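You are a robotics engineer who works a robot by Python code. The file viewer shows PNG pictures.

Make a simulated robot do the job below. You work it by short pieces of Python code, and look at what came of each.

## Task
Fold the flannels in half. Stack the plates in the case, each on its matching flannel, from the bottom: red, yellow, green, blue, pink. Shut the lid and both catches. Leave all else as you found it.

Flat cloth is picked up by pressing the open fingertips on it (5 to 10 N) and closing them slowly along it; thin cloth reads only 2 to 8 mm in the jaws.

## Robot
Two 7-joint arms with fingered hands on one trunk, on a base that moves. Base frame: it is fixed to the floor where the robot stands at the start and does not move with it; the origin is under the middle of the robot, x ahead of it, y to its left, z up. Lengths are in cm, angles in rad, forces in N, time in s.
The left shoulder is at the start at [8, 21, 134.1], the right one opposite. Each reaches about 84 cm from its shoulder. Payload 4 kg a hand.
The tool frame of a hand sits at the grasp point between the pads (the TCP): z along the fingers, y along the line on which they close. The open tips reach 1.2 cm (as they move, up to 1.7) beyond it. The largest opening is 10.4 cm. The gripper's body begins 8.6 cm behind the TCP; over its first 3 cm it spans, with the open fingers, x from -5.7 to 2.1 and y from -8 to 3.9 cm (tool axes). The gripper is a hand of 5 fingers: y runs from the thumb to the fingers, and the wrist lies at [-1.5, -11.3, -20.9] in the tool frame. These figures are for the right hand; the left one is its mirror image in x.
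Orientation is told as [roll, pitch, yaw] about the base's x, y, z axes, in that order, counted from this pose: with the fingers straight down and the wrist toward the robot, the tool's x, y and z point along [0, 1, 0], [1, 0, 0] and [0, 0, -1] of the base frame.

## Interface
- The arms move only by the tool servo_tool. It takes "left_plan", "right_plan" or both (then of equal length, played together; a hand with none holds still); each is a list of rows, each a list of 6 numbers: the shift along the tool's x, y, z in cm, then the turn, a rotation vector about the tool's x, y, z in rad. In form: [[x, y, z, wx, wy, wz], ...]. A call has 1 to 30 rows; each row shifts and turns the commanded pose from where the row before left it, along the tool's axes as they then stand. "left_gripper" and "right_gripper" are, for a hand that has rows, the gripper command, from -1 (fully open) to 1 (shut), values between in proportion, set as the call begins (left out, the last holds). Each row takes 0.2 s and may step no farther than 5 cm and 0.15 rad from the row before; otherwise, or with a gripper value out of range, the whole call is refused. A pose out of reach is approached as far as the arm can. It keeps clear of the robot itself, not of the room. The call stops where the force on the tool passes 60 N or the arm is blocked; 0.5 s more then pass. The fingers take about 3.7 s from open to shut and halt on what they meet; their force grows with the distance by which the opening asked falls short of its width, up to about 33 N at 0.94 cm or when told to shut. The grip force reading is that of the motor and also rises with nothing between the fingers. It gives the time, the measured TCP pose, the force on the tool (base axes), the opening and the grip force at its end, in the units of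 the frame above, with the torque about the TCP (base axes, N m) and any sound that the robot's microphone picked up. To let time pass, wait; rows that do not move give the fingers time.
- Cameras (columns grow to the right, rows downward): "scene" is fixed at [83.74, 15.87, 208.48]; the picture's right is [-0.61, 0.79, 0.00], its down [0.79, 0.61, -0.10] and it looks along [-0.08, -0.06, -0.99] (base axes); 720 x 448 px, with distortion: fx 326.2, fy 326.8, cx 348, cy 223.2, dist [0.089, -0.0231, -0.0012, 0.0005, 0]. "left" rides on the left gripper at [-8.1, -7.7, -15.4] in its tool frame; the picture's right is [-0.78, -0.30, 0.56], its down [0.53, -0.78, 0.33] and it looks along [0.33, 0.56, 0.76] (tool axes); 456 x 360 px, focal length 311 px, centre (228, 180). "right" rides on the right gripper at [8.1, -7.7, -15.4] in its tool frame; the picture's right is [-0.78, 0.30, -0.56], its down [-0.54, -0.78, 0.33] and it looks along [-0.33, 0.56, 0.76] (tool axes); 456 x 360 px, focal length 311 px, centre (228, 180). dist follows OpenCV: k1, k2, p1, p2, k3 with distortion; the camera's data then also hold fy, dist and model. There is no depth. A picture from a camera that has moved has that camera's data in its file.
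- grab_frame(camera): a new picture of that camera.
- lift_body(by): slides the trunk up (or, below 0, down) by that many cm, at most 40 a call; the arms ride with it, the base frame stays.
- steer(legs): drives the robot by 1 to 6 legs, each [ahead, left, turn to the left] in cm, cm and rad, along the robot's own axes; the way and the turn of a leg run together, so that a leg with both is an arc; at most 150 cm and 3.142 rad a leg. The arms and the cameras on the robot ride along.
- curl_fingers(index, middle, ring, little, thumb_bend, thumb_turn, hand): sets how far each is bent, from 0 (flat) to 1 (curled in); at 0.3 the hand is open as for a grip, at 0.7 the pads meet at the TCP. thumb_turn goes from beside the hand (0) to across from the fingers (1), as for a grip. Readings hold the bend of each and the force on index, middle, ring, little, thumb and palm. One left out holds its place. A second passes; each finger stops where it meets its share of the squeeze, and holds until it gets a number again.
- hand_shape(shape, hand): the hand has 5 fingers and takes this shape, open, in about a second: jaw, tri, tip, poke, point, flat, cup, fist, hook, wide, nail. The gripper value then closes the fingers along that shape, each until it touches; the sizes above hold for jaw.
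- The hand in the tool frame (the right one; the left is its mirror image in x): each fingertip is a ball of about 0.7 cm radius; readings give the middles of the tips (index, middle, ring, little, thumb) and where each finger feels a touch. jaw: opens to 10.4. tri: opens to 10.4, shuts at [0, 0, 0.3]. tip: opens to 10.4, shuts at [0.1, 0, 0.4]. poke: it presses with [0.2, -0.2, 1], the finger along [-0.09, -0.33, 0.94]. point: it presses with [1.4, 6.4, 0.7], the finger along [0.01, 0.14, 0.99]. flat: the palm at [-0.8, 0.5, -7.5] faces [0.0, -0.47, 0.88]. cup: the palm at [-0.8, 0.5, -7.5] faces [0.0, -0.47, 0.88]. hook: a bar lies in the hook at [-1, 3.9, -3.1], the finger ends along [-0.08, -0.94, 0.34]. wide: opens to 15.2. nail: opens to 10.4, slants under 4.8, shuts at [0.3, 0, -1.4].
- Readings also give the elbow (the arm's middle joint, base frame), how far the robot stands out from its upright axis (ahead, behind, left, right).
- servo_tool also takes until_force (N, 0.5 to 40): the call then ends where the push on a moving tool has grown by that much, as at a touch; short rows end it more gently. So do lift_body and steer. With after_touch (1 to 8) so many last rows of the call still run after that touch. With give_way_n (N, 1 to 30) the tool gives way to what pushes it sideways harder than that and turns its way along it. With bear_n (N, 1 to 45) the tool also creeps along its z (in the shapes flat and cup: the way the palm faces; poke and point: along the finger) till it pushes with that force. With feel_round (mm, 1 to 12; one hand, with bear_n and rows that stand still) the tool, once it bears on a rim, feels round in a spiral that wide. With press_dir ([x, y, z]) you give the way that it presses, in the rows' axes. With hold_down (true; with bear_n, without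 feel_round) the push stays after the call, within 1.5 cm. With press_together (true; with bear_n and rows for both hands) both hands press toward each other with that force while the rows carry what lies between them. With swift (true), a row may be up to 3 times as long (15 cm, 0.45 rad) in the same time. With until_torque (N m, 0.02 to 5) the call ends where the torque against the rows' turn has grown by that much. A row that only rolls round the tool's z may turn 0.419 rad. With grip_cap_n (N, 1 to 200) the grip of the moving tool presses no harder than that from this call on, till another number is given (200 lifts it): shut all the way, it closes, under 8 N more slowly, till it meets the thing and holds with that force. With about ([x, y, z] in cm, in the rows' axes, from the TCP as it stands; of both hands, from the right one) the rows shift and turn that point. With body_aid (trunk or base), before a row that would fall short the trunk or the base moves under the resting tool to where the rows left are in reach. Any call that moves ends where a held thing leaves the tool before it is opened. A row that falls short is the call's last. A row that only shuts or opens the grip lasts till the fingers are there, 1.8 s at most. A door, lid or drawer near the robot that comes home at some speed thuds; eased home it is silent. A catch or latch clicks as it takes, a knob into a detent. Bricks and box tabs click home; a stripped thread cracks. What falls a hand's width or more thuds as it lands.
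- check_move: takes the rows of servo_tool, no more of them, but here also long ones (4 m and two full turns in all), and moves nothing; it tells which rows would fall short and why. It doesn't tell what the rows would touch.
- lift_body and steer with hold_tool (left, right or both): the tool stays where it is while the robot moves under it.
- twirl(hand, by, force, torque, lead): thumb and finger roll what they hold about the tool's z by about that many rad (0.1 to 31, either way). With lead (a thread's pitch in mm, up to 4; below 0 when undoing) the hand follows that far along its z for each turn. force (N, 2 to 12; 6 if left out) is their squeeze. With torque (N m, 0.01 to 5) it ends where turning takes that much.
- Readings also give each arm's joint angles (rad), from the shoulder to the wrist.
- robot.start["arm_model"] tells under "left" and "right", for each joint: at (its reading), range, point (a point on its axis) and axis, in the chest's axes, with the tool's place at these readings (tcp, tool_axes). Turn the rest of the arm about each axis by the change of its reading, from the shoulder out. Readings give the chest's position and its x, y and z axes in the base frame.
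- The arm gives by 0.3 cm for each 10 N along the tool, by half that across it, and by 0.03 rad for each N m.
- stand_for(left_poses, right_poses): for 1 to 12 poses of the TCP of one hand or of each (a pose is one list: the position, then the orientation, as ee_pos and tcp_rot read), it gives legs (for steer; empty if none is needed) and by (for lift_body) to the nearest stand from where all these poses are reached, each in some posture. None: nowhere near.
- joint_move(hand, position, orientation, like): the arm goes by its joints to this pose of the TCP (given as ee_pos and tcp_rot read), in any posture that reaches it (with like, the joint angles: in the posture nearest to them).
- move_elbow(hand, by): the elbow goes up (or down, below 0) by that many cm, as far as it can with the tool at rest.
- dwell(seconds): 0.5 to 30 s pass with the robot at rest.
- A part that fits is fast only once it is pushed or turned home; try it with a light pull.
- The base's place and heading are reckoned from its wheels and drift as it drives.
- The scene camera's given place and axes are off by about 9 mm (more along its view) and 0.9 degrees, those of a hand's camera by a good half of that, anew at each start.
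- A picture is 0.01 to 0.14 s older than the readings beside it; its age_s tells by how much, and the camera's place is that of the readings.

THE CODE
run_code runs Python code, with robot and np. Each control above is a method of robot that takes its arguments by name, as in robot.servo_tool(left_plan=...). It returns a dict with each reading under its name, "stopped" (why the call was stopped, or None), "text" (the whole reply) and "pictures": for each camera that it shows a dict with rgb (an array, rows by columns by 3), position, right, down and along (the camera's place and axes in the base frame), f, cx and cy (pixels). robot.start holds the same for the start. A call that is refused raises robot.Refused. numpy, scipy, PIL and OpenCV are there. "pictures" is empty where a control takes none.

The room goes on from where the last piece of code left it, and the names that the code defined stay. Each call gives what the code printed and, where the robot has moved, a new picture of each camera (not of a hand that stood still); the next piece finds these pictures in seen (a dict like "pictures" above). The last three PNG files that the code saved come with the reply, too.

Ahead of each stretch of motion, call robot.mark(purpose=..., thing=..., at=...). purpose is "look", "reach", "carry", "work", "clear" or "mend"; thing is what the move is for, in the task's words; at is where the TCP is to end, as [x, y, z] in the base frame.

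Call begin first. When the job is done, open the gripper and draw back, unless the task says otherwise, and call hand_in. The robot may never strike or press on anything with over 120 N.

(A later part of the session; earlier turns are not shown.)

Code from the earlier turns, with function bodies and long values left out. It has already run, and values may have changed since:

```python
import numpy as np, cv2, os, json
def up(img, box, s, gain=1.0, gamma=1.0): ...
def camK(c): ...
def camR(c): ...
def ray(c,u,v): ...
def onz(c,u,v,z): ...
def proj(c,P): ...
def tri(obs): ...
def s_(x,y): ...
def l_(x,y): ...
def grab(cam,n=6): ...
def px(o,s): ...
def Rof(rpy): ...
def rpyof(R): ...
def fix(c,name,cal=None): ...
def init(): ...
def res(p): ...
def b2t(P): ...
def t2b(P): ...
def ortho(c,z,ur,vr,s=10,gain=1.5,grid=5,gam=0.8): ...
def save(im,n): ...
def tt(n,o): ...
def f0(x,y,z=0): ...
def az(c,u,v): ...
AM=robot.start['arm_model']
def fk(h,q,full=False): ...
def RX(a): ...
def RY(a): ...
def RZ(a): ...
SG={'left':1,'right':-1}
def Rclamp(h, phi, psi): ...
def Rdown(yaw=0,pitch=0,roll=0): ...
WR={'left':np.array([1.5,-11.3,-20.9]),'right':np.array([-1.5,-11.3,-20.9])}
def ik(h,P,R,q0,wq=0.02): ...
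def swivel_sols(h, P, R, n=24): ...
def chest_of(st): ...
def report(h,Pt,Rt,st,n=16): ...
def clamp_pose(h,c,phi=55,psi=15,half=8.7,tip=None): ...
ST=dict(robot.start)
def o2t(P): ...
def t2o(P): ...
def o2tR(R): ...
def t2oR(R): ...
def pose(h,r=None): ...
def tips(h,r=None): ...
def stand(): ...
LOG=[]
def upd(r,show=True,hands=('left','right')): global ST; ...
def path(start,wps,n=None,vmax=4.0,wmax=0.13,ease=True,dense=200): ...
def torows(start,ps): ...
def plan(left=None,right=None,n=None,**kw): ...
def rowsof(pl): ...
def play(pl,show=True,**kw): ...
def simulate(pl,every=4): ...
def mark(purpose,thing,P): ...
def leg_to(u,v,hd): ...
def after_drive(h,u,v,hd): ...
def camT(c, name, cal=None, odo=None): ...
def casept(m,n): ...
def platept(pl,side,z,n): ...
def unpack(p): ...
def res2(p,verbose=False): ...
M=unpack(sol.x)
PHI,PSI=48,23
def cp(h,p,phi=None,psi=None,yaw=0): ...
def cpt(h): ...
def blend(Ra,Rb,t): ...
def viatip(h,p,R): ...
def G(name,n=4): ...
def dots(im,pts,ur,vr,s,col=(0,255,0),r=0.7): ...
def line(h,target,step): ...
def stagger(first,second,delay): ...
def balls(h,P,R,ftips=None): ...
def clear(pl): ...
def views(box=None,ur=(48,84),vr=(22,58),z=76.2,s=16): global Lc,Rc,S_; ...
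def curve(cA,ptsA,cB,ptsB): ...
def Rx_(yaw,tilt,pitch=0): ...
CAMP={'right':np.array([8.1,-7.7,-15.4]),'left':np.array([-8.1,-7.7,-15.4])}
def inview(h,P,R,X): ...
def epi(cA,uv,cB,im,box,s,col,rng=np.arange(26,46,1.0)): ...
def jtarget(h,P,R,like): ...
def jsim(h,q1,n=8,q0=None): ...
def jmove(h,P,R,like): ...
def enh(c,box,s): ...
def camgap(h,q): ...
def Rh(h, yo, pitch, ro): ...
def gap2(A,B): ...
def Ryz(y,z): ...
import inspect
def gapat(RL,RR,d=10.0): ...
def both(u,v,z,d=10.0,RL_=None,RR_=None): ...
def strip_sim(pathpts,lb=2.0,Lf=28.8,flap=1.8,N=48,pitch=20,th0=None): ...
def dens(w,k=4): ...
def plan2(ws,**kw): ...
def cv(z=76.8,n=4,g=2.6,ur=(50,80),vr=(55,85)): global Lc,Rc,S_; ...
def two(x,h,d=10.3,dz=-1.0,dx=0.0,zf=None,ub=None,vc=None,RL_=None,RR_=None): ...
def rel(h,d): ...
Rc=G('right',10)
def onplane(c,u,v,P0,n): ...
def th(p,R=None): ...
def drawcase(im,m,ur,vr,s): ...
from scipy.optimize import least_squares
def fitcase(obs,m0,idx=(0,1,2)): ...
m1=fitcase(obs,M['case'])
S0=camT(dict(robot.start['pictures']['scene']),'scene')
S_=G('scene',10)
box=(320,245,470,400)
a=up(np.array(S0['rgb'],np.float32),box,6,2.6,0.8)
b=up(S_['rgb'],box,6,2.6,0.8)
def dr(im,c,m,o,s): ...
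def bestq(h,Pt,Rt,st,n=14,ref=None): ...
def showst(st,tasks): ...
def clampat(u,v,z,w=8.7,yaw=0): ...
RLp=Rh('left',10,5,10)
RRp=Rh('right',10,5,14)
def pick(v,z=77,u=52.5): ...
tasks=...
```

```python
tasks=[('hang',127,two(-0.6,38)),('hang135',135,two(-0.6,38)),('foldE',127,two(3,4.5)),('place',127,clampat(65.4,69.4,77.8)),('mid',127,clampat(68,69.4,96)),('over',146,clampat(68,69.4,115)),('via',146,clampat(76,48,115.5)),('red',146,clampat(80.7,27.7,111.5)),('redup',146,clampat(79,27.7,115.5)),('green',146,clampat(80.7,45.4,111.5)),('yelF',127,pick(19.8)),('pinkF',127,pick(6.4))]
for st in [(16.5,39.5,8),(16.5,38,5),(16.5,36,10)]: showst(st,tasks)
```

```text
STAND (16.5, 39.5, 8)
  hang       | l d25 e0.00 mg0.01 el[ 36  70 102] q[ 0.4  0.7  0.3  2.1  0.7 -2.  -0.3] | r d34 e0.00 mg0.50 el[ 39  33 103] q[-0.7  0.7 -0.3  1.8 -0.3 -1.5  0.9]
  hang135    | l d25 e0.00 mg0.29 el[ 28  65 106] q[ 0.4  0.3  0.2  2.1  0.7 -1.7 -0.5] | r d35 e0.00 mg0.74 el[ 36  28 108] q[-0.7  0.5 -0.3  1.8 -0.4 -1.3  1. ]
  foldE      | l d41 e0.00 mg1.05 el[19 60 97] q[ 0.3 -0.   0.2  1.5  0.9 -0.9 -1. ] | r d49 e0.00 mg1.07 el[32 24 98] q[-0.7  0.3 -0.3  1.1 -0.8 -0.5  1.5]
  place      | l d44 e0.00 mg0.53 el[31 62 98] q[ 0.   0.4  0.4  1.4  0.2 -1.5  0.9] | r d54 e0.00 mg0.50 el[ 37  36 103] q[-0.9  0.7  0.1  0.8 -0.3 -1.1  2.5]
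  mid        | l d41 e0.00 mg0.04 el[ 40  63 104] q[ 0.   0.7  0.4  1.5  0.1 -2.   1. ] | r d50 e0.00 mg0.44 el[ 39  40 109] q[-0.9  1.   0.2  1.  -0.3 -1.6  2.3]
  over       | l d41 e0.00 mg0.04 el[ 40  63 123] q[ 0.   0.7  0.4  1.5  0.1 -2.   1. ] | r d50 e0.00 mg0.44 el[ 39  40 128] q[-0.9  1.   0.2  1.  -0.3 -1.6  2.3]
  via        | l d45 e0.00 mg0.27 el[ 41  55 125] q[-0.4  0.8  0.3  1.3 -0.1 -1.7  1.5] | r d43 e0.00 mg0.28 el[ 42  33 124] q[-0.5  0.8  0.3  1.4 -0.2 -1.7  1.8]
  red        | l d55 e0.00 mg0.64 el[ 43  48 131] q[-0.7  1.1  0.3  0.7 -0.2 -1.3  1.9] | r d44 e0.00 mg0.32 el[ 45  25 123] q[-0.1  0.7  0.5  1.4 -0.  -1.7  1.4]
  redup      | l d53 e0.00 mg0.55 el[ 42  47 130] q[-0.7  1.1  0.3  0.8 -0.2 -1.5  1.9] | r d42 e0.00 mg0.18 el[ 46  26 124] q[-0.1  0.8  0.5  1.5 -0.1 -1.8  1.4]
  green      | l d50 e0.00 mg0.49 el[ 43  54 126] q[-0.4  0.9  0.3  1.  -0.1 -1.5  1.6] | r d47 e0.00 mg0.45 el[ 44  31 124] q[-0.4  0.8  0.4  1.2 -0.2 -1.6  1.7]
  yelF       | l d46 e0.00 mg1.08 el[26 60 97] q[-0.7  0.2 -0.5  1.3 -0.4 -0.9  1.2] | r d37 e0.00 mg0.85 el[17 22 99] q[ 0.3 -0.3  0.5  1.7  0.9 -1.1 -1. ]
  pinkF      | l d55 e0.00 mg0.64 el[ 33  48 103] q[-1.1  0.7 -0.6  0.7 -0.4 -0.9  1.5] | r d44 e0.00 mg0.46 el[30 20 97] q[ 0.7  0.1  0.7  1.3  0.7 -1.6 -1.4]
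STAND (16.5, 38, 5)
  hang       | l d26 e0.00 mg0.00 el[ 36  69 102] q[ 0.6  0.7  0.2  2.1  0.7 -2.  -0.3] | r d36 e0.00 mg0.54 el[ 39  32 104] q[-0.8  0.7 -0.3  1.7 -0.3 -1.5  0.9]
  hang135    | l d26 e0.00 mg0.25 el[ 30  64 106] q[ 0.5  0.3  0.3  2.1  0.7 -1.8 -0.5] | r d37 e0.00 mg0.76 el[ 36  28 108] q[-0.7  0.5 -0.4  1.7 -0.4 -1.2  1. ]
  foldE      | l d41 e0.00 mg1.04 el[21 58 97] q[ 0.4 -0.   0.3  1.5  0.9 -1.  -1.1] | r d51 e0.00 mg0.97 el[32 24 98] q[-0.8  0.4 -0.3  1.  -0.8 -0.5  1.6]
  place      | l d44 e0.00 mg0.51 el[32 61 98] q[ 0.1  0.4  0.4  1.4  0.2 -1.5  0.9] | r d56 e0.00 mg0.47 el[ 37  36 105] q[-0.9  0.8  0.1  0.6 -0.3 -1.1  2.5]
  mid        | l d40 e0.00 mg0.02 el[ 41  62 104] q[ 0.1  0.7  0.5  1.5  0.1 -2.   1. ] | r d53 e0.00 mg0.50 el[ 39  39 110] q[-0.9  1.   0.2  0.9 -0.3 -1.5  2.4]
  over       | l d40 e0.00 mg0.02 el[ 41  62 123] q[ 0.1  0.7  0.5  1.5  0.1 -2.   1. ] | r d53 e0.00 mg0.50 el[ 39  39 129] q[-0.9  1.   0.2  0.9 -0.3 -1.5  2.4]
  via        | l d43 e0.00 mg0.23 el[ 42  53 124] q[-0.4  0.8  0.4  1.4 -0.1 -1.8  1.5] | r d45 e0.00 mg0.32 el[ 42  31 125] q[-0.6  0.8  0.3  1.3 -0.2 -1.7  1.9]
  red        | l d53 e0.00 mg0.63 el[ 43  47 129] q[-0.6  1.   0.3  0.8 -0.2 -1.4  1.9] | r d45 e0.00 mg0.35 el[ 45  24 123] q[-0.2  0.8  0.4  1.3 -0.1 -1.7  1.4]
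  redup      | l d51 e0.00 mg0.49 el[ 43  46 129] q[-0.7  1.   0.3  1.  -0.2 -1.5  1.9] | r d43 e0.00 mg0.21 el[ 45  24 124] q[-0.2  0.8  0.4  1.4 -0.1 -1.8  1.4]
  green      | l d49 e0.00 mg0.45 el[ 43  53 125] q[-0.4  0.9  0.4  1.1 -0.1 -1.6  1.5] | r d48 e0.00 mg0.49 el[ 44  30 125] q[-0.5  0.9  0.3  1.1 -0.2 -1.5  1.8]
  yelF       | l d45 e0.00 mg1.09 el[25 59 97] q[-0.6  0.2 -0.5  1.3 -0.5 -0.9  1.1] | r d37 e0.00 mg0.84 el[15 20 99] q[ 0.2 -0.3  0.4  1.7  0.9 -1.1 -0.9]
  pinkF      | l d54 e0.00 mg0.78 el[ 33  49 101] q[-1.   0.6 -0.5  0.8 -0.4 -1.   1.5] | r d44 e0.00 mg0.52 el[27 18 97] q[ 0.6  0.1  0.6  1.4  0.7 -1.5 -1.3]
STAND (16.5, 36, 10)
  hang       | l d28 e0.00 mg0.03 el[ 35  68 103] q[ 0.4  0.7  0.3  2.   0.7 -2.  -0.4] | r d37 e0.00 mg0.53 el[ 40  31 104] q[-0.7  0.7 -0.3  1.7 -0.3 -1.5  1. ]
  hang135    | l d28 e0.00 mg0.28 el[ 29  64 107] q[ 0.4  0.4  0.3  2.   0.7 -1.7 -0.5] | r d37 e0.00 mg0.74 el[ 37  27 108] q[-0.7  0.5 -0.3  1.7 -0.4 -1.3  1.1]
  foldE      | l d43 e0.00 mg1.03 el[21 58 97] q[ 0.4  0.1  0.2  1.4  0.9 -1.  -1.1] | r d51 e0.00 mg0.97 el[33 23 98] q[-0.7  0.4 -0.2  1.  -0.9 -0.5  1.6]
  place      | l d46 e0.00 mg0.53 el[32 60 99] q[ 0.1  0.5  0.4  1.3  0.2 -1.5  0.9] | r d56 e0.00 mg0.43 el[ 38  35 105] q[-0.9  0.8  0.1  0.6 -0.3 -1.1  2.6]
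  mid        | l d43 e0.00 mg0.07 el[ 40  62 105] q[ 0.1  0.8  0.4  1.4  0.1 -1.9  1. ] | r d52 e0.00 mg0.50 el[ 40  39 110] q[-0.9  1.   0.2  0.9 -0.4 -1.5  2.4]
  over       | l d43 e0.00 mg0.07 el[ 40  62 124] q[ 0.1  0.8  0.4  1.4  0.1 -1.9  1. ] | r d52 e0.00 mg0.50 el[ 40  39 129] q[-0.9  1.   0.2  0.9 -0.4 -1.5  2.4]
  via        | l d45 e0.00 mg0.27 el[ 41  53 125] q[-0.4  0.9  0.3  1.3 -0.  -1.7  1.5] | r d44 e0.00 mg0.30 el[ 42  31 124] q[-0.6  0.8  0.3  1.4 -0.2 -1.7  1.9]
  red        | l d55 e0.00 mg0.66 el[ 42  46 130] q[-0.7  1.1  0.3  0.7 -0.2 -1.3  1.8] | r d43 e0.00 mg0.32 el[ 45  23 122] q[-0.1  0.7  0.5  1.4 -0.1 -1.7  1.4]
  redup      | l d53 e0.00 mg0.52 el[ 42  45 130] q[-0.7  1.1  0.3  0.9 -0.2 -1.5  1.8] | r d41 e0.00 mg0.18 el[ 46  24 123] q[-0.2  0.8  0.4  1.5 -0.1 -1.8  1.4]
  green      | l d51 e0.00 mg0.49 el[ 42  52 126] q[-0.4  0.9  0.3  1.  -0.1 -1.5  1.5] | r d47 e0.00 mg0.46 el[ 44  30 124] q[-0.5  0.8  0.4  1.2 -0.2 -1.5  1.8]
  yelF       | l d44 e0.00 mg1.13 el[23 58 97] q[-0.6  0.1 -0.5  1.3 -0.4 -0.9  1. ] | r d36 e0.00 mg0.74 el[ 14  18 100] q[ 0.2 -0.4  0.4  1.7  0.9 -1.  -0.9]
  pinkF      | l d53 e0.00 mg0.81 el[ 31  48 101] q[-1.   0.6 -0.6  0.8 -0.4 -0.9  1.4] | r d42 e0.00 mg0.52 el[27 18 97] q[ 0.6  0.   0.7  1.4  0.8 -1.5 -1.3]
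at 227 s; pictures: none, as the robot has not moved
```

```python
SA=(16.5,39.5,8.0)
print(leg_to(*SA),after_drive('left',*SA),after_drive('right',*SA))
mark('reach','red plate',after_drive('right',*SA)+[0,0,19.2])
r=upd(robot.lift_body(by=19.2))
r=upd(robot.steer(legs=[leg_to(*SA)]))
for h in ('left','right'):
    r=upd(robot.curl_fingers(index=.08,middle=.08,ring=.09,little=.1,thumb_bend=0.32,thumb_turn=0.0,hand=h),False)
    print(h,ST[h+'_shape'],ST[h+'_bend'],ST[h+'_fingertips'])
Rc=G('right',6);Lc=G('left',6);S_=G('scene',6)
save(up(Lc['rgb'],(0,0,456,360),3,2.4,0.75),'b.png'); save(up(Rc['rgb'],(0,0,456,360),3,2.4,0.75),'c.png')
```

```text
[0.26242490870933965, -3.0129944093290715, -0.11803230027428166] [64.83 66.05 91.89] [64.02 45.98 95.95]
t 230.4 stopped None stand [ 15.65  42.4   14.76 146.22]
  | stops so far: 2, the hardest at 64 N
  left tcp [ 60.63  74.51 111.1 ] F [ 1.54 -2.21 -1.4 ] gap 2.81 ff [0.1, 0.0, 0.0, 0.0, 0.1, 0.0] el [ 15.06  64.04 116.3 ] q [-0.05 -0.04 -0.07  1.88 -0.35 -0.86  0.39]
  right tcp [ 62.08  54.51 115.07] F [1.04 0.05 0.1 ] gap 3.0 ff [0.0, 0.0, 0.0, 0.0, 0.0, 0.0] el [ 25.95  23.39 116.3 ] q [ 0.74 -0.05 -1.16  1.93 -0.08 -0.82  0.53]
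t 231.9 stopped None stand [ 16.63  39.46   8.35 146.22]
  | stops so far: 2, the hardest at 64 N
  left tcp [ 65.02  65.93 111.16] F [ 3.1  -1.23  1.9 ] gap 2.81 ff [0.1, 0.0, 0.0, 0.0, 0.0, 0.1] el [ 18.51  61.05 116.3 ] q [-0.05 -0.04 -0.07  1.88 -0.35 -0.86  0.39]
  right tcp [ 64.19  45.87 115.11] F [0.9  2.23 0.2 ] gap 3.0 ff [0.0, 0.0, 0.1, 0.0, 0.1, 0.0] el [ 24.62  19.49 116.3 ] q [ 0.74 -0.05 -1.16  1.93 -0.08 -0.82  0.52]
left fingers [0.43, 0.43, 0.89, 0.91, 0.35, 0.92] [[-0.75, 4.03, 0.45], [1.06, 3.99, 0.73], [2.64, -0.59, -4.62], [3.73, -0.86, -5.52], [-1.06, -4.79, 0.57]]
right fingers [0.37, 0.36, 0.87, 0.88, 0.34, 0.85] [[0.68, 5.11, 0.42], [-1.02, 5.03, 0.68], [-2.64, -0.47, -4.13], [-3.78, -0.7, -4.89], [2.08, -5.8, 0.13]]
at 234 s; pictures: scene, right, left, b.png, c.png
```

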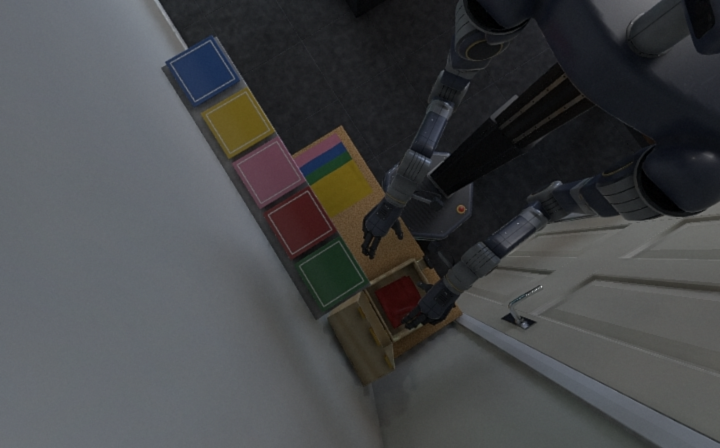

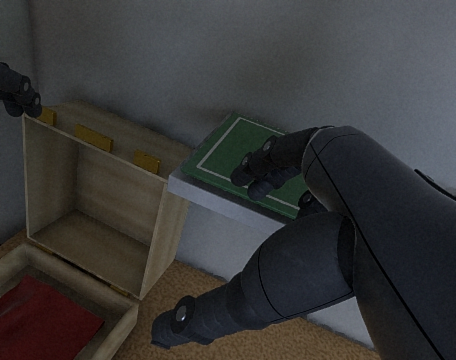

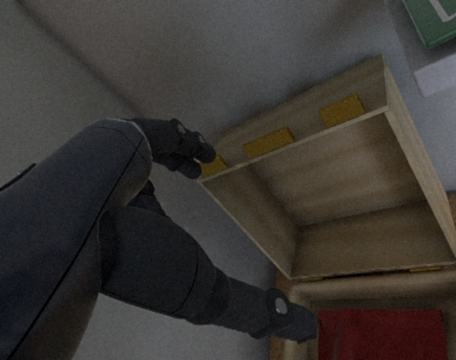

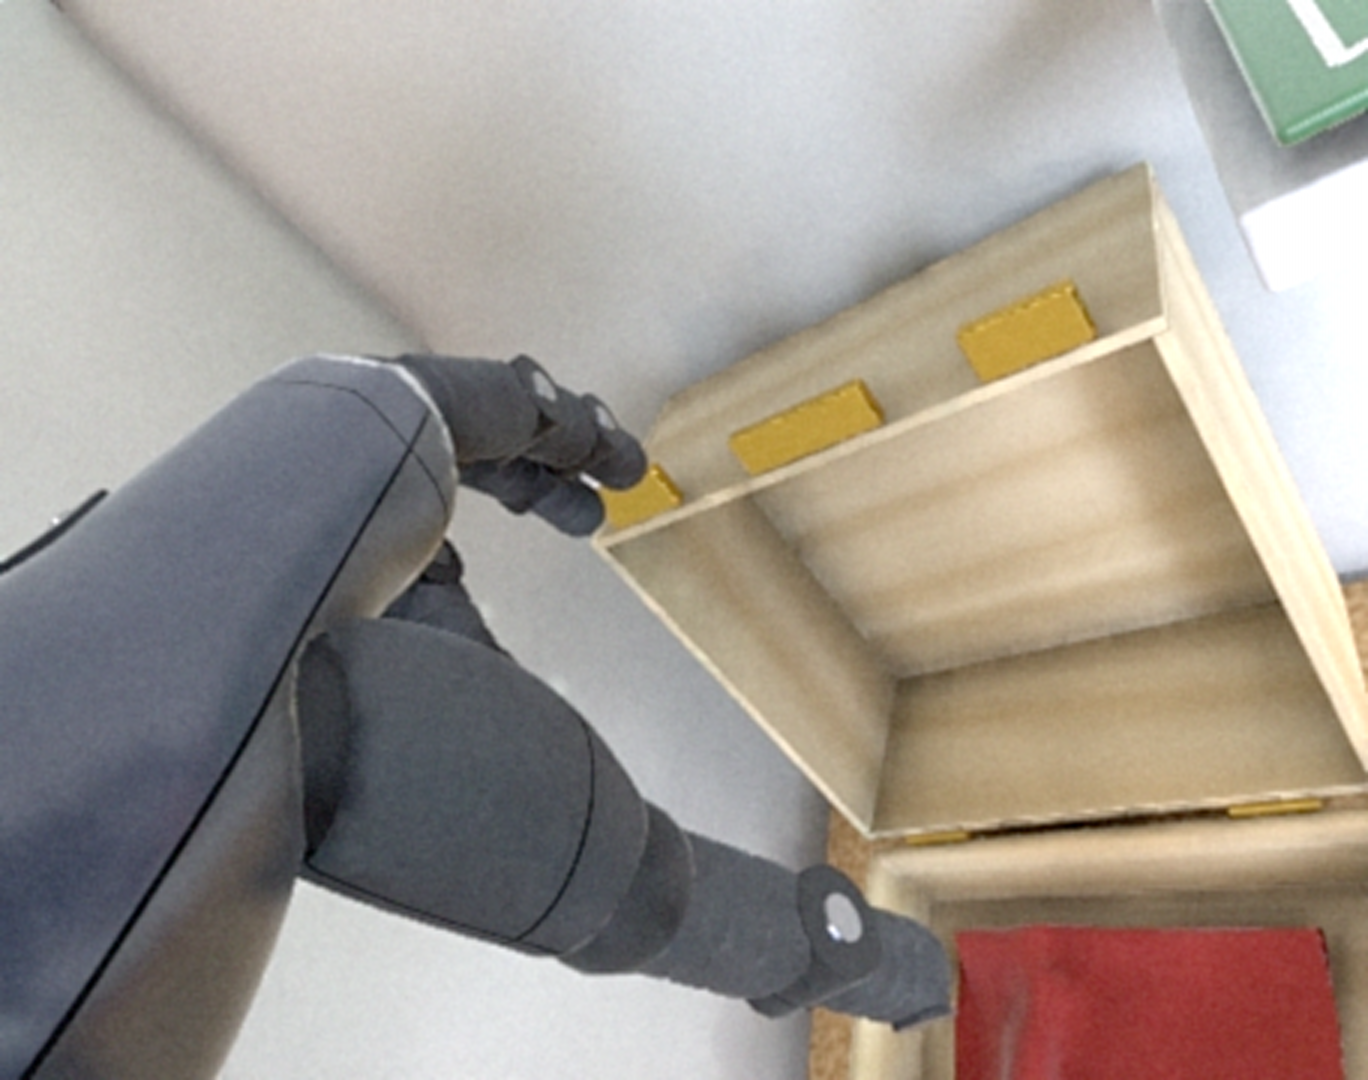

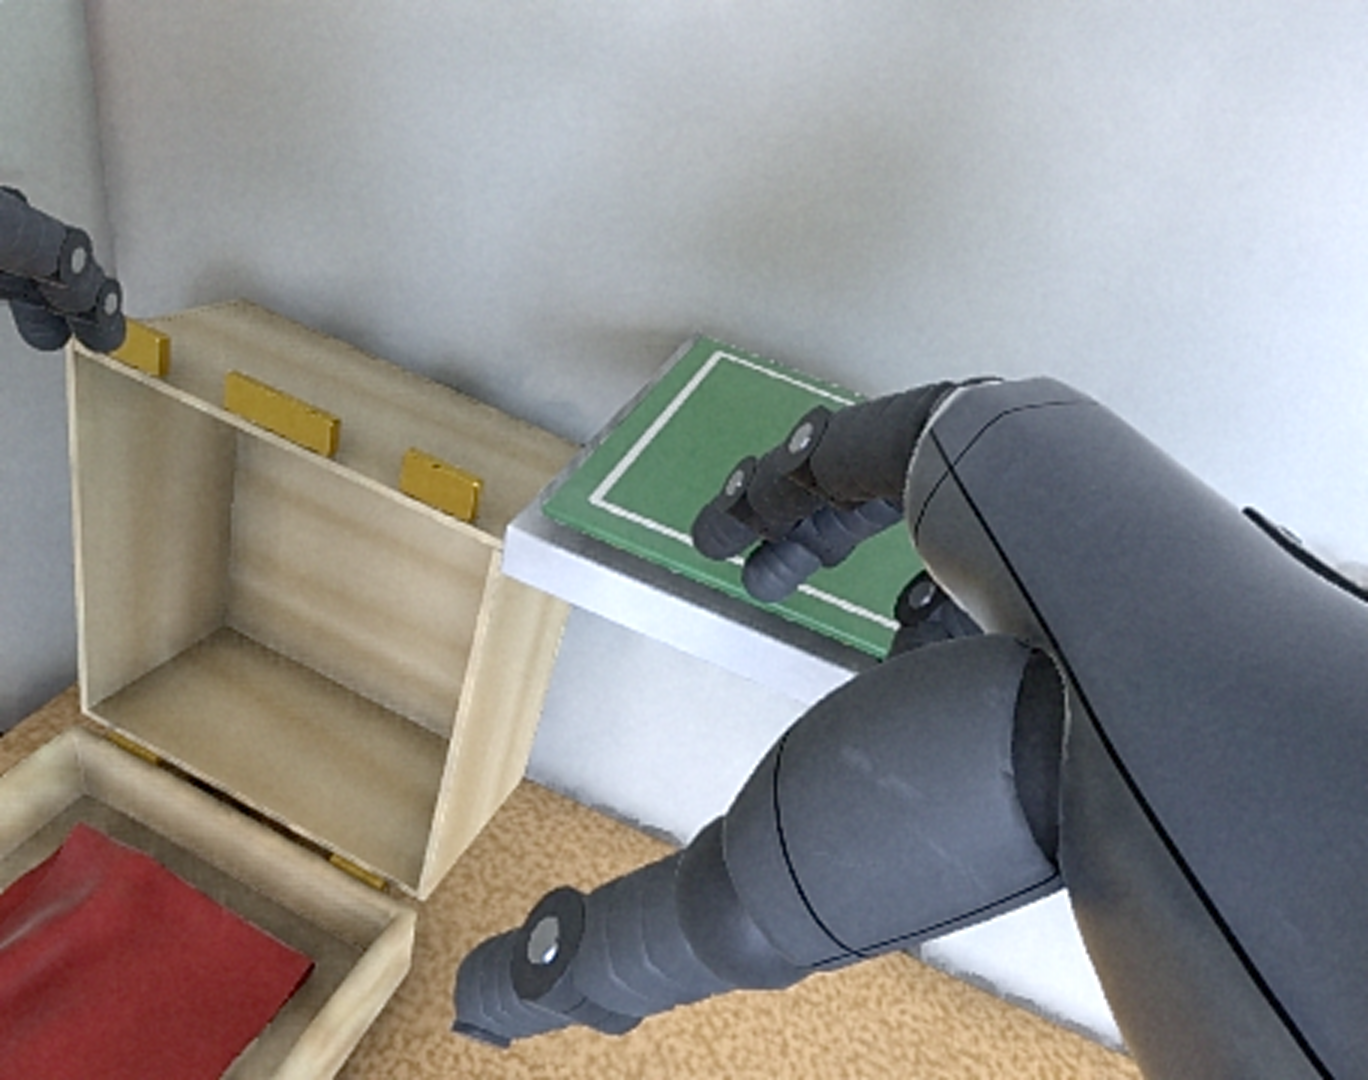

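```python
print(r['text'])
g=robot.grab_frame(camera='scene'); print(g['text'])
```

```text
time: 234.5
left_ee_pos: [83.41, 39.33, 111.14]
left_tcp_rot: [0.003, -0.386, -0.033]
left_wrist_force: [2.1, -0.8, 0.3]
left_mean force: [2.13, -0.82, 0.35]
left_ft_torque: [0.31, -0.01, -0.1]
left_finger_gap: 10.89
left_finger_force: 0.0
left_shape: fingers
left_bend: [0.29, 0.26, 0.82, 0.84, 0.32, 0.85]
left_finger forces: [0.0, 0.0, 0.0, 0.0, 0.0, 0.1]
left_fingertips: [[-0.76, 6.42, -0.09], [0.96, 6.54, 0.53], [2.73, -0.02, -3.3], [3.76, -0.42, -4.42], [-2.41, -5.86, 0.01]]
left_joint angles: [-0.054, -0.037, -0.068, 1.88, -0.347, -0.86, 0.386]
left_elbow: [38.1, 50.6, 116.3]
right_ee_pos: [75.66, 20.81, 115.14]
right_tcp_rot: [0.463, -0.351, -0.248]
right_wrist_force: [2.0, 2.5, -0.9]
right_mean force: [1.98, 2.48, -0.86]
right_ft_torque: [-0.25, 0.01, -0.14]
right_finger_gap: 9.42
right_finger_force: 0.0
right_shape: fingers
right_bend: [0.37, 0.36, 0.87, 0.88, 0.34, 0.85]
right_finger forces: [0.2, 0.0, 0.0, 0.0, 0.0, 0.1]
right_fingertips: [[0.68, 5.11, 0.42], [-1.02, 5.03, 0.68], [-2.64, -0.47, -4.13], [-3.78, -0.7, -4.89], [2.08, -5.8, 0.13]]
right_joint angles: [0.737, -0.054, -1.155, 1.934, -0.082, -0.822, 0.524]
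right_elbow: [29.4, 9.5, 116.3]
trunk travel left (down, up): [-83.7, 0.3]
robot x, y, heading: [28.83, 31.01, -0.209]
stands out: [59.0, 27.0, 28.0, 30.0]
chest position: [29.04, 30.79, 146.22]
chest axes: [[0.978, -0.2085, -0.0016], [0.2085, 0.978, -0.0002], [0.0016, -0.0001, 1.0]]
stops so far: 2, the hardest at 64 N
taken
at 234 s; pictures: none, as the robot has not moved
```

```python
from scipy.ndimage import map_coordinates
def sq(p,z,side,tilt=(0,0)):
    t=np.linspace(-0.42,0.42,22); Rr=RZ(p[2])@RY(tilt[0])@RX(tilt[1]); pts=[];nr=[]
    for n in ([1,0,0],[-1,0,0],[0,1,0],[0,-1,0]):
        n=np.array(n,float); d=np.array([-n[1],n[0],0])
        for s in t: pts.append(Rr@(n*side/2+d*s*side)+[p[0],p[1],z]); nr.append(Rr@n)
    return np.array(pts),np.array(nr)
def findline(c,pts,nr,w):
    img=c['rgb'].min(2); sat=c['rgb'].max(2)-img; off=np.arange(-w,w+1e-6,0.03); out=[]
    for i,(p,n) in enumerate(zip(pts,nr)):
        X=t2b(p+np.outer(off,n))
        if ((X-np.array(c['position']))@np.array(c['along'])).min()<2: continue
        q=proj(c,X)
        if q.min()<1 or q[:,0].max()>img.shape[1]-2 or q[:,1].max()>img.shape[0]-2: continue
        pr=map_coordinates(img,[q[:,1],q[:,0]],order=1); ps=map_coordinates(sat,[q[:,1],q[:,0]],order=1)
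        k=np.argmax(np.convolve(pr,np.ones(5)/5,'same')); m=int(0.45/0.03)
        if k<m or k>=len(off)-m: continue
        base=max(pr[k-m],pr[k+m]); 
        if pr[k]<1.22*base+3 or min(ps[k-m],ps[k+m])<5: continue
        ww=np.clip(pr[k-m:k+m+1]-(base+pr[k])/2,0,None); o=(ww*off[k-m:k+m+1]).sum()/ww.sum()
        out.append((i,ray(c,*proj(c,t2b((p+o*n)[None]))[0])))
    return out
def fitplate(cams,p0,z,free_z=False,ws=(1.6,0.8,0.7),side=13.67,tilt=False,show=True):
    x=np.array([p0[0],p0[1],p0[2],z,0,0.]); idx=[0,1,2]+([3] if free_z else [])+([4,5] if tilt else [])
    for w in ws:
        pts,nr=sq(x,x[3],side,x[4:]); ob=[(c,i,r_) for c in cams for i,r_ in findline(c,pts,nr,w)]
        if len(ob)<8: print('few',len(ob)); return None
        O=np.array([b2t(c['position']) for c,i,r_ in ob]); D=np.array([b2t(r_) for c,i,r_ in ob]); I=[i for c,i,r_ in ob]
        def res(y):
            xx=x.copy(); xx[idx]=y; pts,nr=sq(xx,xx[3],side,xx[4:]); nz=np.cross(nr[0],nr[44])
            X=O+D*(((pts[I]-O)@nz)/(D@nz))[:,None]; return ((X-pts[I])*nr[I]).sum(1)
        s=least_squares(res,x[idx],loss='cauchy',f_scale=0.08); x[idx]=s.x
    if show: print('plate u %.2f v %.2f yaw %.2f z %.2f tilt %.1f %.1f'%(x[0],x[1],np.degrees(x[2]),x[3],*np.degrees(x[4:])),'n/side',np.bincount(np.array(I)//22,minlength=4),'med res %.3f'%np.median(np.abs(s.fun)))
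    return x
PLT=dict(zip(['blue','yellow','pink','red','green'],M['pl'].copy())); ZP=111.82
for k in PLT: print(k,end=' '); fitplate([S_],PLT[k],ZP)
fitplate([Rc],PLT['green'],ZP); fitplate([Rc,Lc],PLT['green'],ZP); fitplate([Rc,Lc],PLT['green'],ZP,True)
```

```text
blue plate u 81.33 v -26.49 yaw 0.26 z 111.82 tilt 0.0 0.0 n/side [22 22 22 22] med res 0.024
yellow plate u 80.62 v -7.80 yaw -0.12 z 111.82 tilt 0.0 0.0 n/side [22 22 22 22] med res 0.018
pink plate u 80.69 v 9.88 yaw -0.23 z 111.82 tilt 0.0 0.0 n/side [18 17 12 11] med res 0.016
red plate u 80.76 v 27.58 yaw -0.13 z 111.82 tilt 0.0 0.0 n/side [22 22 22 22] med res 0.011
green plate u 80.82 v 45.31 yaw -0.23 z 111.82 tilt 0.0 0.0 n/side [22 22 22 22] med res 0.011
plate u 81.21 v 45.50 yaw -0.16 z 111.82 tilt 0.0 0.0 n/side [10 12 22  0] med res 0.017
plate u 81.21 v 45.50 yaw -0.16 z 111.82 tilt 0.0 0.0 n/side [10 12 22  0] med res 0.017
plate u 80.91 v 45.42 yaw -0.08 z 112.01 tilt 0.0 0.0 n/side [10 12 22  0] med res 0.007
at 234 s; pictures: none, as the robot has not moved
```

```python
FT={'right':np.array([[0.99,8.7,-1.32],[-1.1,9.54,-0.88],[-3.14,8.83,-1.38],[-5.19,6.97,-2.89],[4.21,5.65,-4.71]])}; FT['left']=FT['right']*[-1,1,1]
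cL,cR=clampat(80.8,27.65,116.5,w=8.85)
RL0=pose('left')[1];RR0=pose('right')[1]
wl=[(np.array([68,59,116.5]),blend(RL0,cL[1],0.35)),(np.array([75,44,122.]),blend(RL0,cL[1],0.85))]
wr=[(np.array([68,39,118.5]),blend(RR0,cR[1],0.35)),(np.array([76,28.5,122.5]),blend(RR0,cR[1],0.85))]
pl=plan(left=wl+[cL],right=wr+[cR],vmax=3.5,wmax=0.14)
print(len(pl['left']))
def gapF(pl): return np.round([gap2(balls('left',*a,FT['left']),balls('right',*b,FT['right'])) for a,b in zip(pl['left'],pl['right'])],1)
print(clear(pl),gapF(pl))
for h in pl: print(h,np.round([min((P_+FT[h]@R_.T)[:,2].min(),(P_+np.array(ST[h+'_fingertips'])@R_.T)[:,2].min()) for P_,R_ in pl[h]],1))
simulate(pl,3)
print(robot.check_move(**rowsof(pl))['text'][:300])
```

```text
16
[7.3 7.1 7.  7.4 8.1 7.1 6.  5.1 4.4 3.8 3.  2.1 1.4 1.2 1.7 2.2] [ 7.3  7.1  7.   7.4  8.1  9.  10.  11.1 12.2 12.9 13.3 13.1 11.7  9.9  8.6  7.9]
left [109.7 111.2 113.3 115.3 116.1 116.6 117.1 117.5 117.5 117.2 117.  116.9 116.9 116.7 116.6 116.5]
right [114.3 115.2 116.4 116.9 117.1 117.3 117.4 117.3 117.3 117.2 117.1 117.  116.9 116.7 116.6 116.5]
left 0 tcp [ 65.13  65.69 111.66] el [ 19.55  61.35 116.19] wr [ 47.54  61.36 127.17] q [-0.06  0.   -0.08  1.87 -0.35 -0.93  0.43] err 0.000
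left 3 tcp [ 67.21  60.8  115.46] el [ 27.53  61.56 116.78] wr [ 52.13  58.2  133.74] q [-0.15  0.27 -0.12  1.83 -0.31 -1.37  0.76] err 0.000
left 6 tcp [ 70.4   53.92 119.03] el [ 35.47  59.55 119.71] wr [ 57.77  54.54 139.24] q [-0.28  0.56 -0.07  1.65 -0.21 -1.65  1.13] err 0.000
left 9 tcp [ 74.33  45.57 121.77] el [ 40.54  55.59 123.77] wr [ 63.48  50.29 142.47] q [-0.43  0.79  0.05  1.38 -0.11 -1.72  1.52] err 0.000
left 12 tcp [ 78.02  36.24 122.7 ] el [ 43.09  51.43 127.93] wr [ 67.7   43.11 143.06] q [-0.57  0.98  0.09  1.05 -0.09 -1.59  1.79] err 0.000
left 15 tcp [ 80.38  29.51 122.92] el [ 44.57  48.61 131.96] wr [ 70.23  37.46 142.97] q [-0.64  1.14  0.11  0.74 -0.09 -1.44  1.95] err 0.000
right 0 tcp [ 64.31  45.66 115.39] el [ 25.31  19.03 116.29] wr [ 48.65  33.46 128.6 ] q [ 0.75 -0.02 -1.16  1.93 -0.07 -0.85  0.58] err 0.000
right 3 tcp [ 66.37  41.71 117.3 ] el [ 29.76  16.09 116.53] wr [ 50.76  31.16 131.9 ] q [ 0.73  0.16 -1.12  1.98 -0.02 -1.09  0.96] err 0.000
right 6 tcp [ 69.05  37.33 119.23] el [ 34.78  13.64 117.77] wr [ 54.19  28.23 135.5 ] q [ 0.67  0.36 -0.98  1.96  0.14 -1.34  1.27] err 0.000
right 9 tcp [ 72.09  32.78 121.16] el [ 39.33  12.01 119.78] wr [ 58.63  24.65 139.08] q [ 0.62  0.54 -0.8   1.87  0.32 -1.54  1.51] err 0.000
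right 12 tcp [ 76.05  28.46 122.51] el [ 43.55  11.03 122.45] wr [ 64.44  20.67 141.82] q [ 0.58  0.71 -0.63  1.67  0.48 -1.68  1.71] err 0.000
right 15 tcp [ 80.38  25.79 122.92] el [ 46.97  10.85 125.25] wr [ 70.24  17.83 142.97] q [ 0.53  0.85 -0.53  1.42  0.56 -1.71  1.82] err 0.000
every row is in reach
left fingertips at the last pose, as now bent (base frame): [[89.0, 2.6, 119.0], [87.5, 2.8, 117.8], [82.8, 2.9, 123.9], [81.7, 3.9, 124.5], [84.2, -4.4, 127.9]]
right fingertips at the last pose, as now bent (base frame): [[84.9, -7.7, 119.4], [83.6, -6.9, 118.6], [79.4, -5.4,
at 234 s; pictures: scene
```

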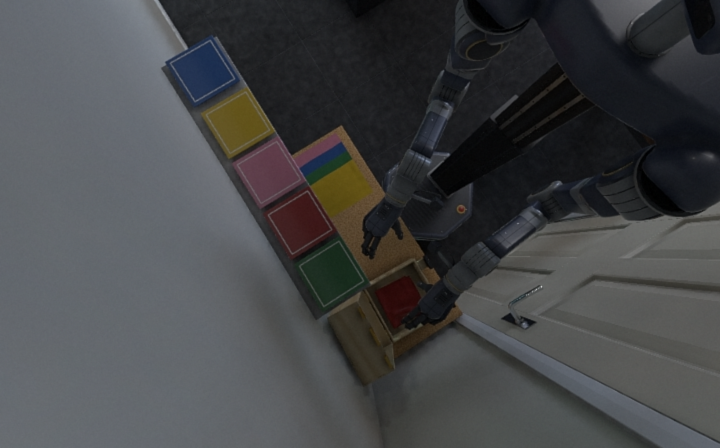

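```python
mark('reach','red plate',cL[0])
pa={h:ps[:9] for h,ps in pl.items()}; pb={h:ps[9:] for h,ps in pl.items()}
r=play(pa,show=False,grip_cap_n=200)
for h in ('left','right'): print(h,ST[h+'_shape'],ST[h+'_bend'],ST[h+'_fingertips'])
if not r['stopped'] and all(ST[h+'_fingertips'][4][1]>2 for h in ('left','right')):
    r=play(pb)
    for h in ('left','right'): print(h,ST[h+'_shape'],ST[h+'_bend'],ST[h+'_fingertips']); print(tips(h))
Rc=G('right',6);Lc=G('left',6);S_=G('scene',6)
save(up(Lc['rgb'],(0,0,456,360),3,2.4,0.75),'b.png'); save(up(Rc['rgb'],(0,0,456,360),3,2.4,0.75),'c.png')
```

```text
left fingers [0.08, 0.08, 0.12, 0.17, 0.35, 0.04] [[-0.97, 8.8, -1.68], [1.16, 9.51, -0.95], [3.1, 8.37, -1.1], [4.84, 6.56, -2.71], [-10.72, -2.62, -7.91]]
right fingers [0.08, 0.08, 0.17, 0.22, 0.33, 0.01] [[1.06, 8.64, -1.4], [-1.07, 9.47, -1.01], [-2.95, 7.83, -0.95], [-4.79, 6.32, -2.5], [10.76, -2.67, -7.88]]
at 238 s; pictures: scene, right, left, b.png, c.png
```

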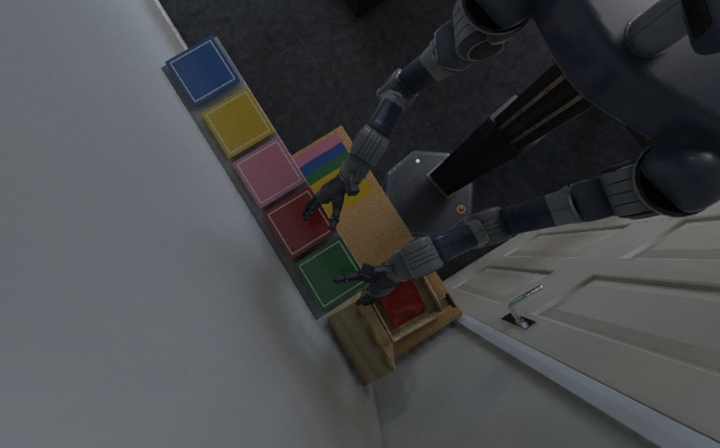

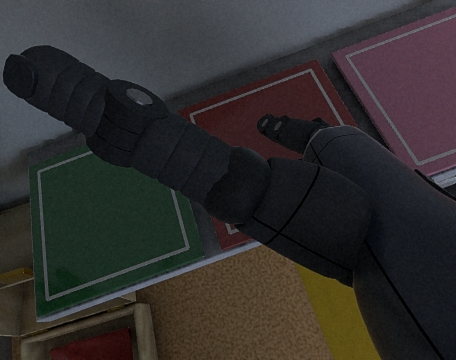

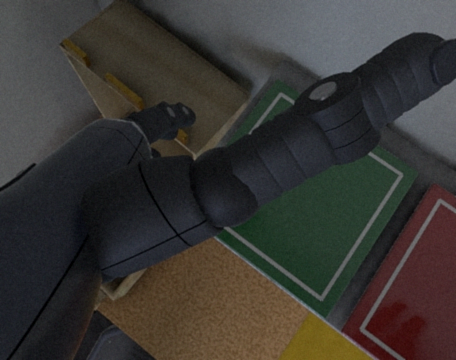

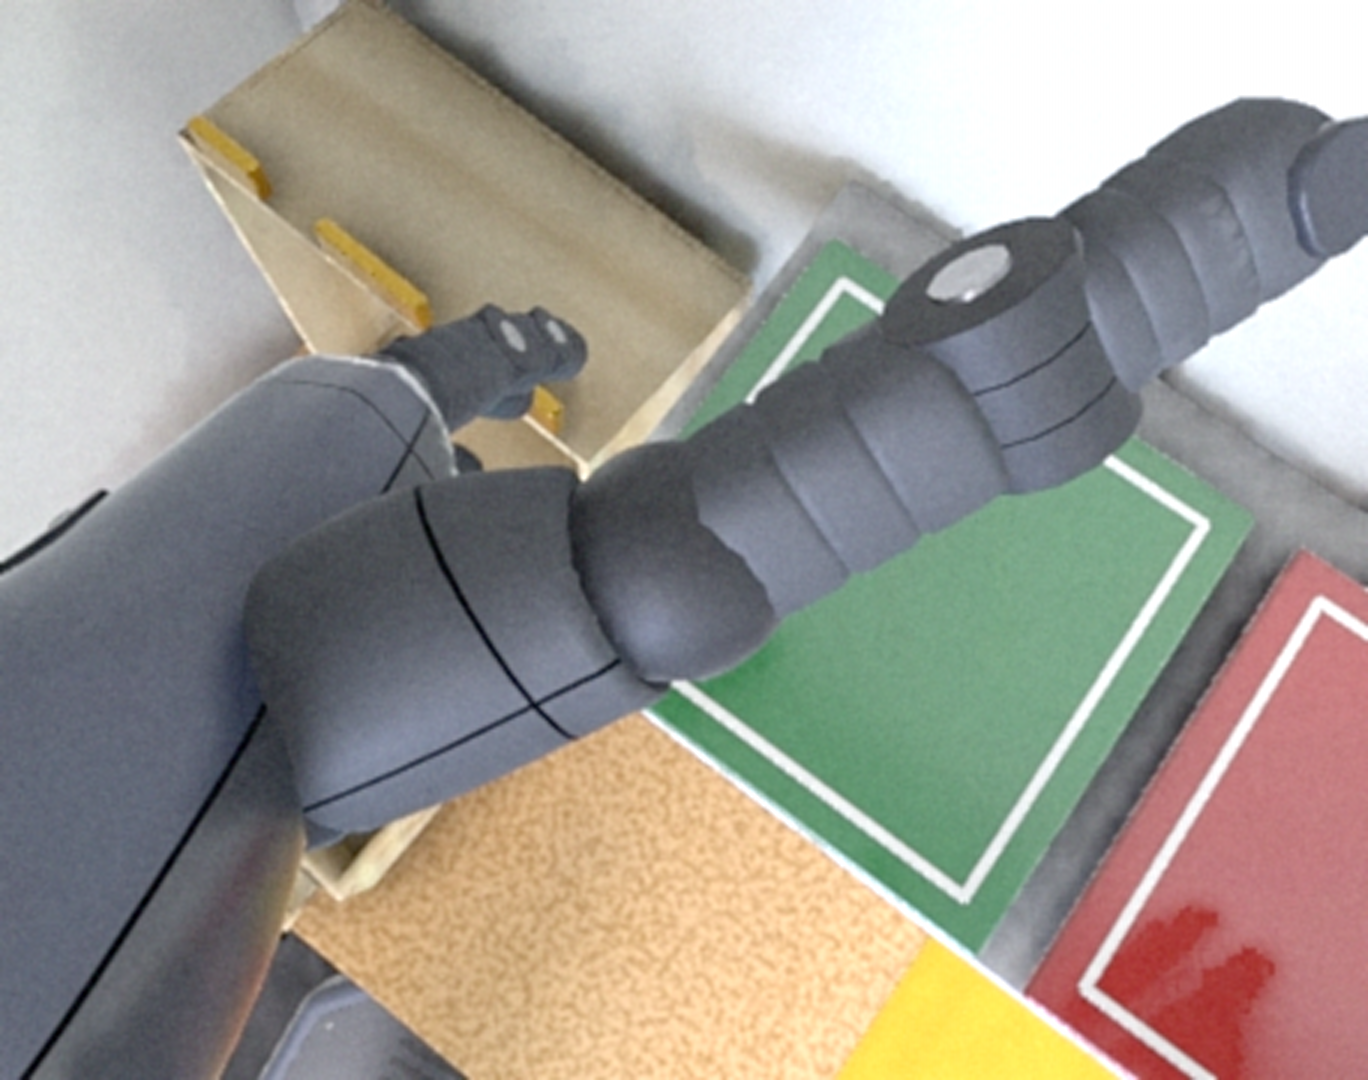

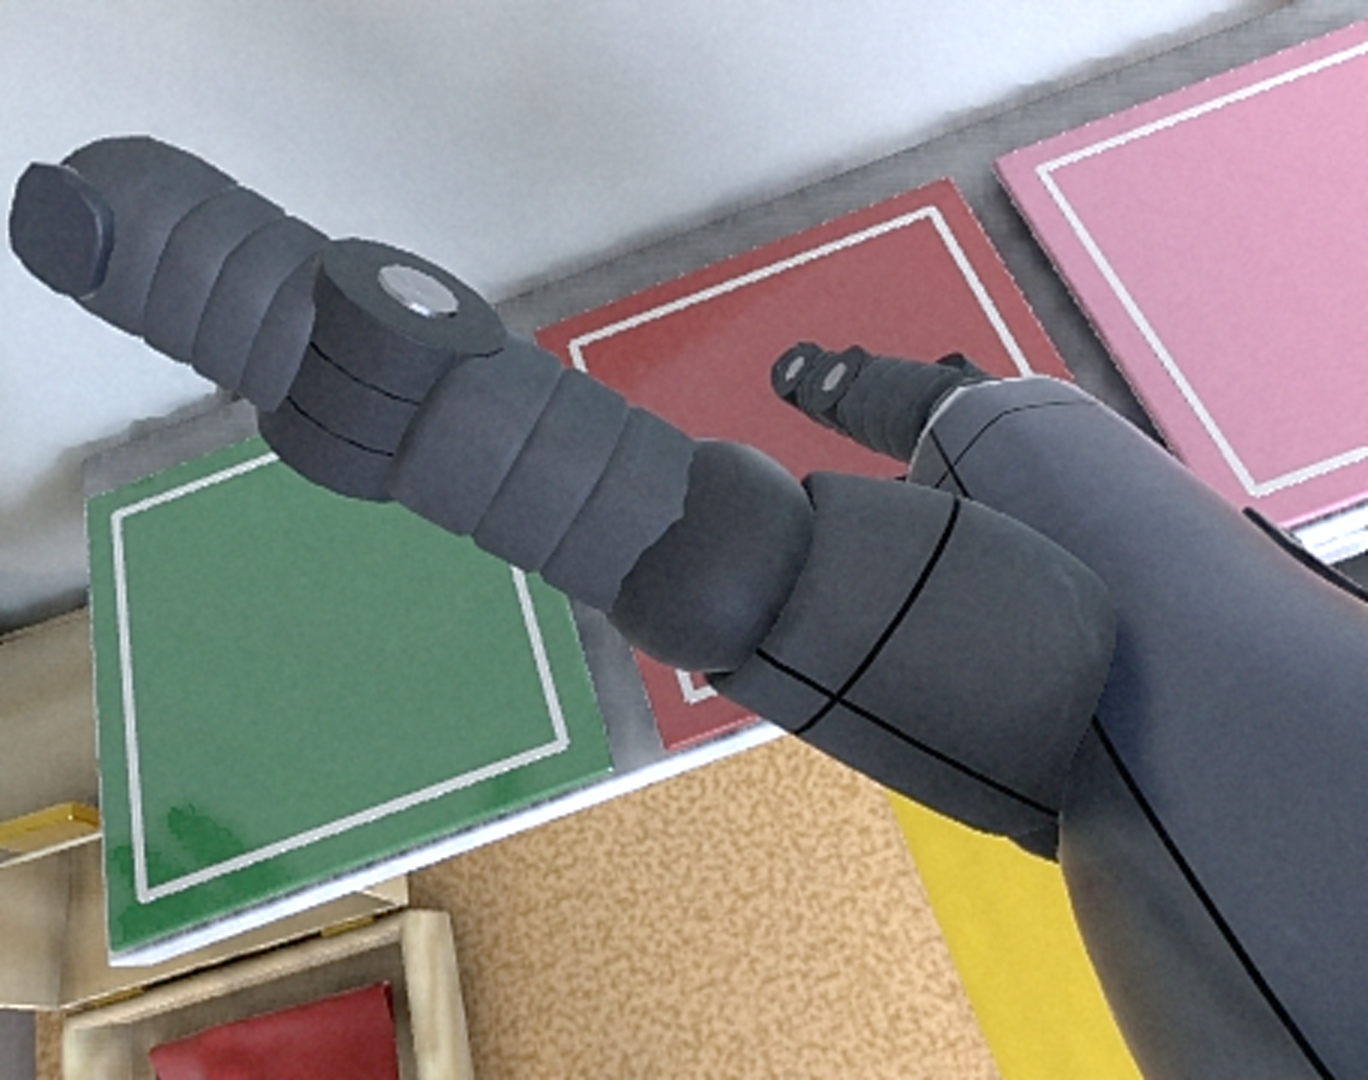

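```python
for k in ('red','green','pink'):
    for nm,cs in (('L',[Lc]),('R',[Rc]),('LR',[Lc,Rc])):
        print(k,nm,end=' '); x_=fitplate(cs,PLT[k],111.9,True)
print(o2t(ST['left_ee_pos']),o2t(ST['right_ee_pos']))
# edges of the plates in top view
save(np.hstack([ortho(c,111.95,(70,92),(14,42),30,2.4,grid=2) for c in (Lc,Rc)]),'a.png')
```

```text
red L few 0
red R plate u 59.62 v 39.62 yaw -0.19 z 139.08 tilt 0.0 0.0 n/side [22  0  0 13] med res 0.000
red LR plate u 80.44 v 28.05 yaw -0.03 z 112.24 tilt 0.0 0.0 n/side [22  4 23 12] med res 0.020
green L plate u 80.49 v 45.50 yaw -0.07 z 111.69 tilt 0.0 0.0 n/side [ 6 18  5 22] med res 0.004
green R plate u 80.74 v 45.69 yaw -0.14 z 111.93 tilt 0.0 0.0 n/side [10 22 22 10] med res 0.008
green LR plate u 80.67 v 45.61 yaw -0.27 z 112.04 tilt 0.0 0.0 n/side [10 39 28 32] med res 0.031
pink L few 0
pink R plate u 80.61 v 10.29 yaw -0.28 z 111.93 tilt 0.0 0.0 n/side [20  4 22  0] med res 0.007
pink LR plate u 80.61 v 10.29 yaw -0.28 z 111.93 tilt 0.0 0.0 n/side [20  4 22  0] med res 0.007
[ 73.06  48.29 121.08] [ 71.07  34.28 120.37]
at 238 s; pictures: a.png
```

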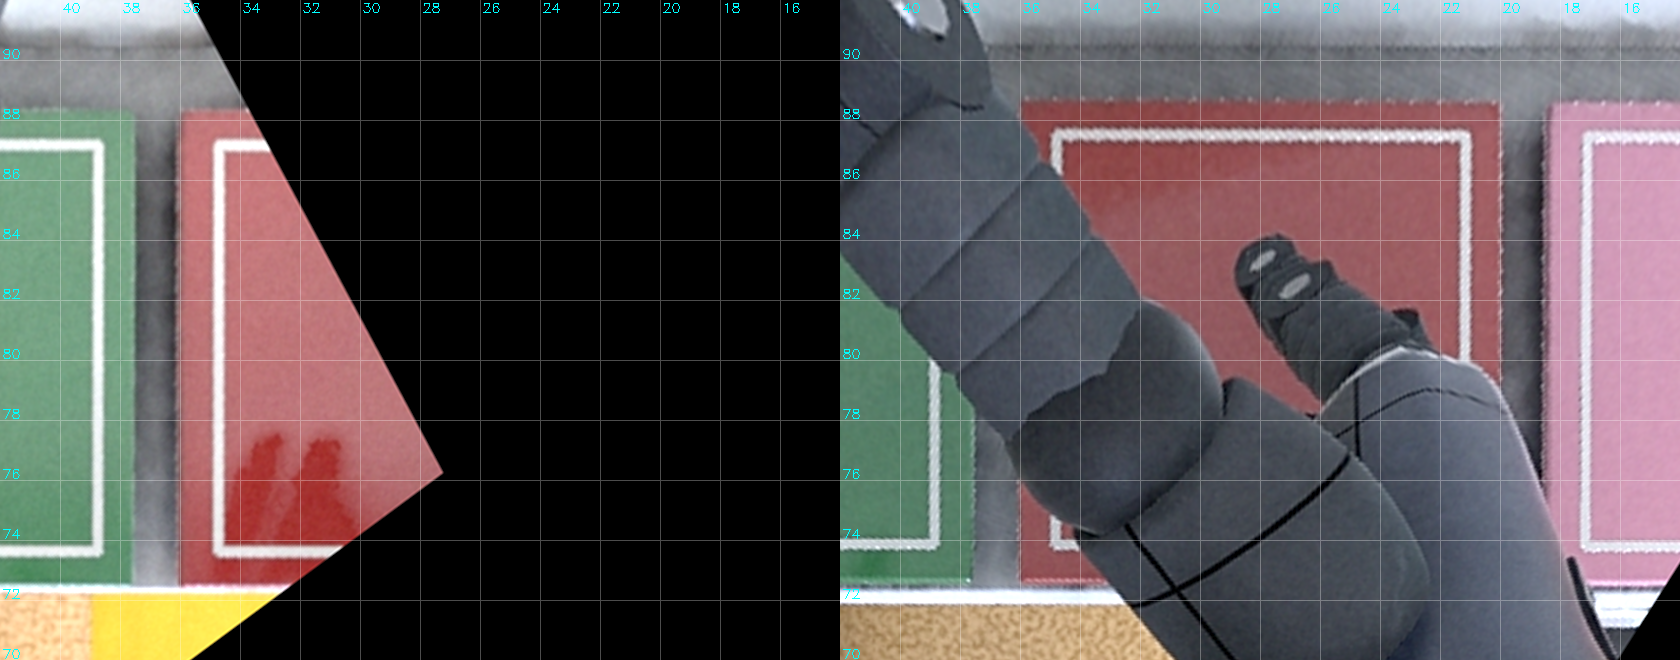

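```python
FT={h:np.array(ST[h+'_fingertips']) for h in ('left','right')}
cL,cR=clampat(80.5,28.0,113.9,w=8.8)
uL,uR=clampat(80.2,28.3,116.0,w=8.8)
pl=plan(left=[(np.array([77,38.5,122.6]),blend(pose('left')[1],cL[1],0.75)),uL,cL],right=[(np.array([76.5,28.5,122.4]),blend(pose('right')[1],cR[1],0.75)),uR,cR],vmax=3.0,wmax=0.13)
print(len(pl['left']),gapF(pl))
for h in pl: print(h,np.round([(P_+FT[h]@R_.T)[:,2].min() for P_,R_ in pl[h]],1))
ck=robot.check_move(**rowsof(pl))['text']; print(ck[:100])
if ck.startswith('every') and gapF(pl).min()>2:
    mark('reach','red plate',cL[0])
    r=play(pl)
    for h in ('left','right'): print(h,ST[h+'_bend'],ST[h+'_fingertips']); print(tips(h))
    Rc=G('right',6);Lc=G('left',6);S_=G('scene',6)
    save(up(Lc['rgb'],(0,0,456,360),3,2.4,0.75),'b.png'); save(up(Rc['rgb'],(0,0,456,360),3,2.4,0.75),'c.png')
```

```text
10 [ 9.9 10.2 10.5 10.8 11.  10.6  9.7  8.3  7.9  7.8]
left [117.5 117.5 117.4 117.3 116.9 116.7 116.5 116.2 114.9 113.9]
right [117.2 117.3 117.3 117.3 117.2 117.  116.6 116.2 114.8 114. ]
every row is in reach
left fingertips at the last pose, as now bent (base frame): [[90.3, 5.5, 115.7
t 240.8 stopped None stand [ 16.62  39.46   8.35 146.25]
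  | left joints allow a turn about the tool's z of: [1.571, -0.698]
  | right joints allow a turn about the tool's z of: [1.92, -3.665]
  | stops so far: 2, the hardest at 64 N
  left tcp [ 80.03  29.84 120.42] F [ 2.97 -1.17  0.5 ] gap 14.84 ff [0.0, 0.1, 0.0, 0.0, 0.0, 0.0] el [ 43.53  48.78 129.9 ] q [-0.65  1.06  0.13  0.81 -0.09 -1.42  1.93]
  right tcp [ 80.07  26.16 120.53] F [1.88 0.99 0.8 ] gap 14.78 ff [0.1, 0.0, 0.0, 0.0, 0.0, 0.0] el [ 45.68  11.29 123.8 ] q [ 0.53  0.78 -0.54  1.45  0.52 -1.68  1.81]
left [0.08, 0.08, 0.09, 0.1, 0.35, 0.04] [[-0.97, 8.8, -1.68], [1.16, 9.51, -0.95], [3.15, 8.82, -1.35], [4.96, 6.96, -2.9], [-10.72, -2.62, -7.91]]
[[ 83.09  36.95 115.81]
 [ 81.53  36.9  114.04]
 [ 79.39  36.75 113.98]
 [ 76.78  36.68 115.5 ]
 [ 87.09  33.93 131.27]]
right [0.08, 0.08, 0.09, 0.1, 0.33, 0.01] [[1.06, 8.64, -1.4], [-1.07, 9.47, -1.01], [-3.12, 8.79, -1.34], [-4.93, 6.97, -3.06], [10.76, -2.67, -7.88]]
[[ 83.18  19.32 115.92]
 [ 81.56  19.05 114.28]
 [ 79.39  19.26 114.15]
 [ 76.75  19.21 115.74]
 [ 87.13  22.12 131.43]]
at 241 s; pictures: scene, right, left, b.png, c.png
```

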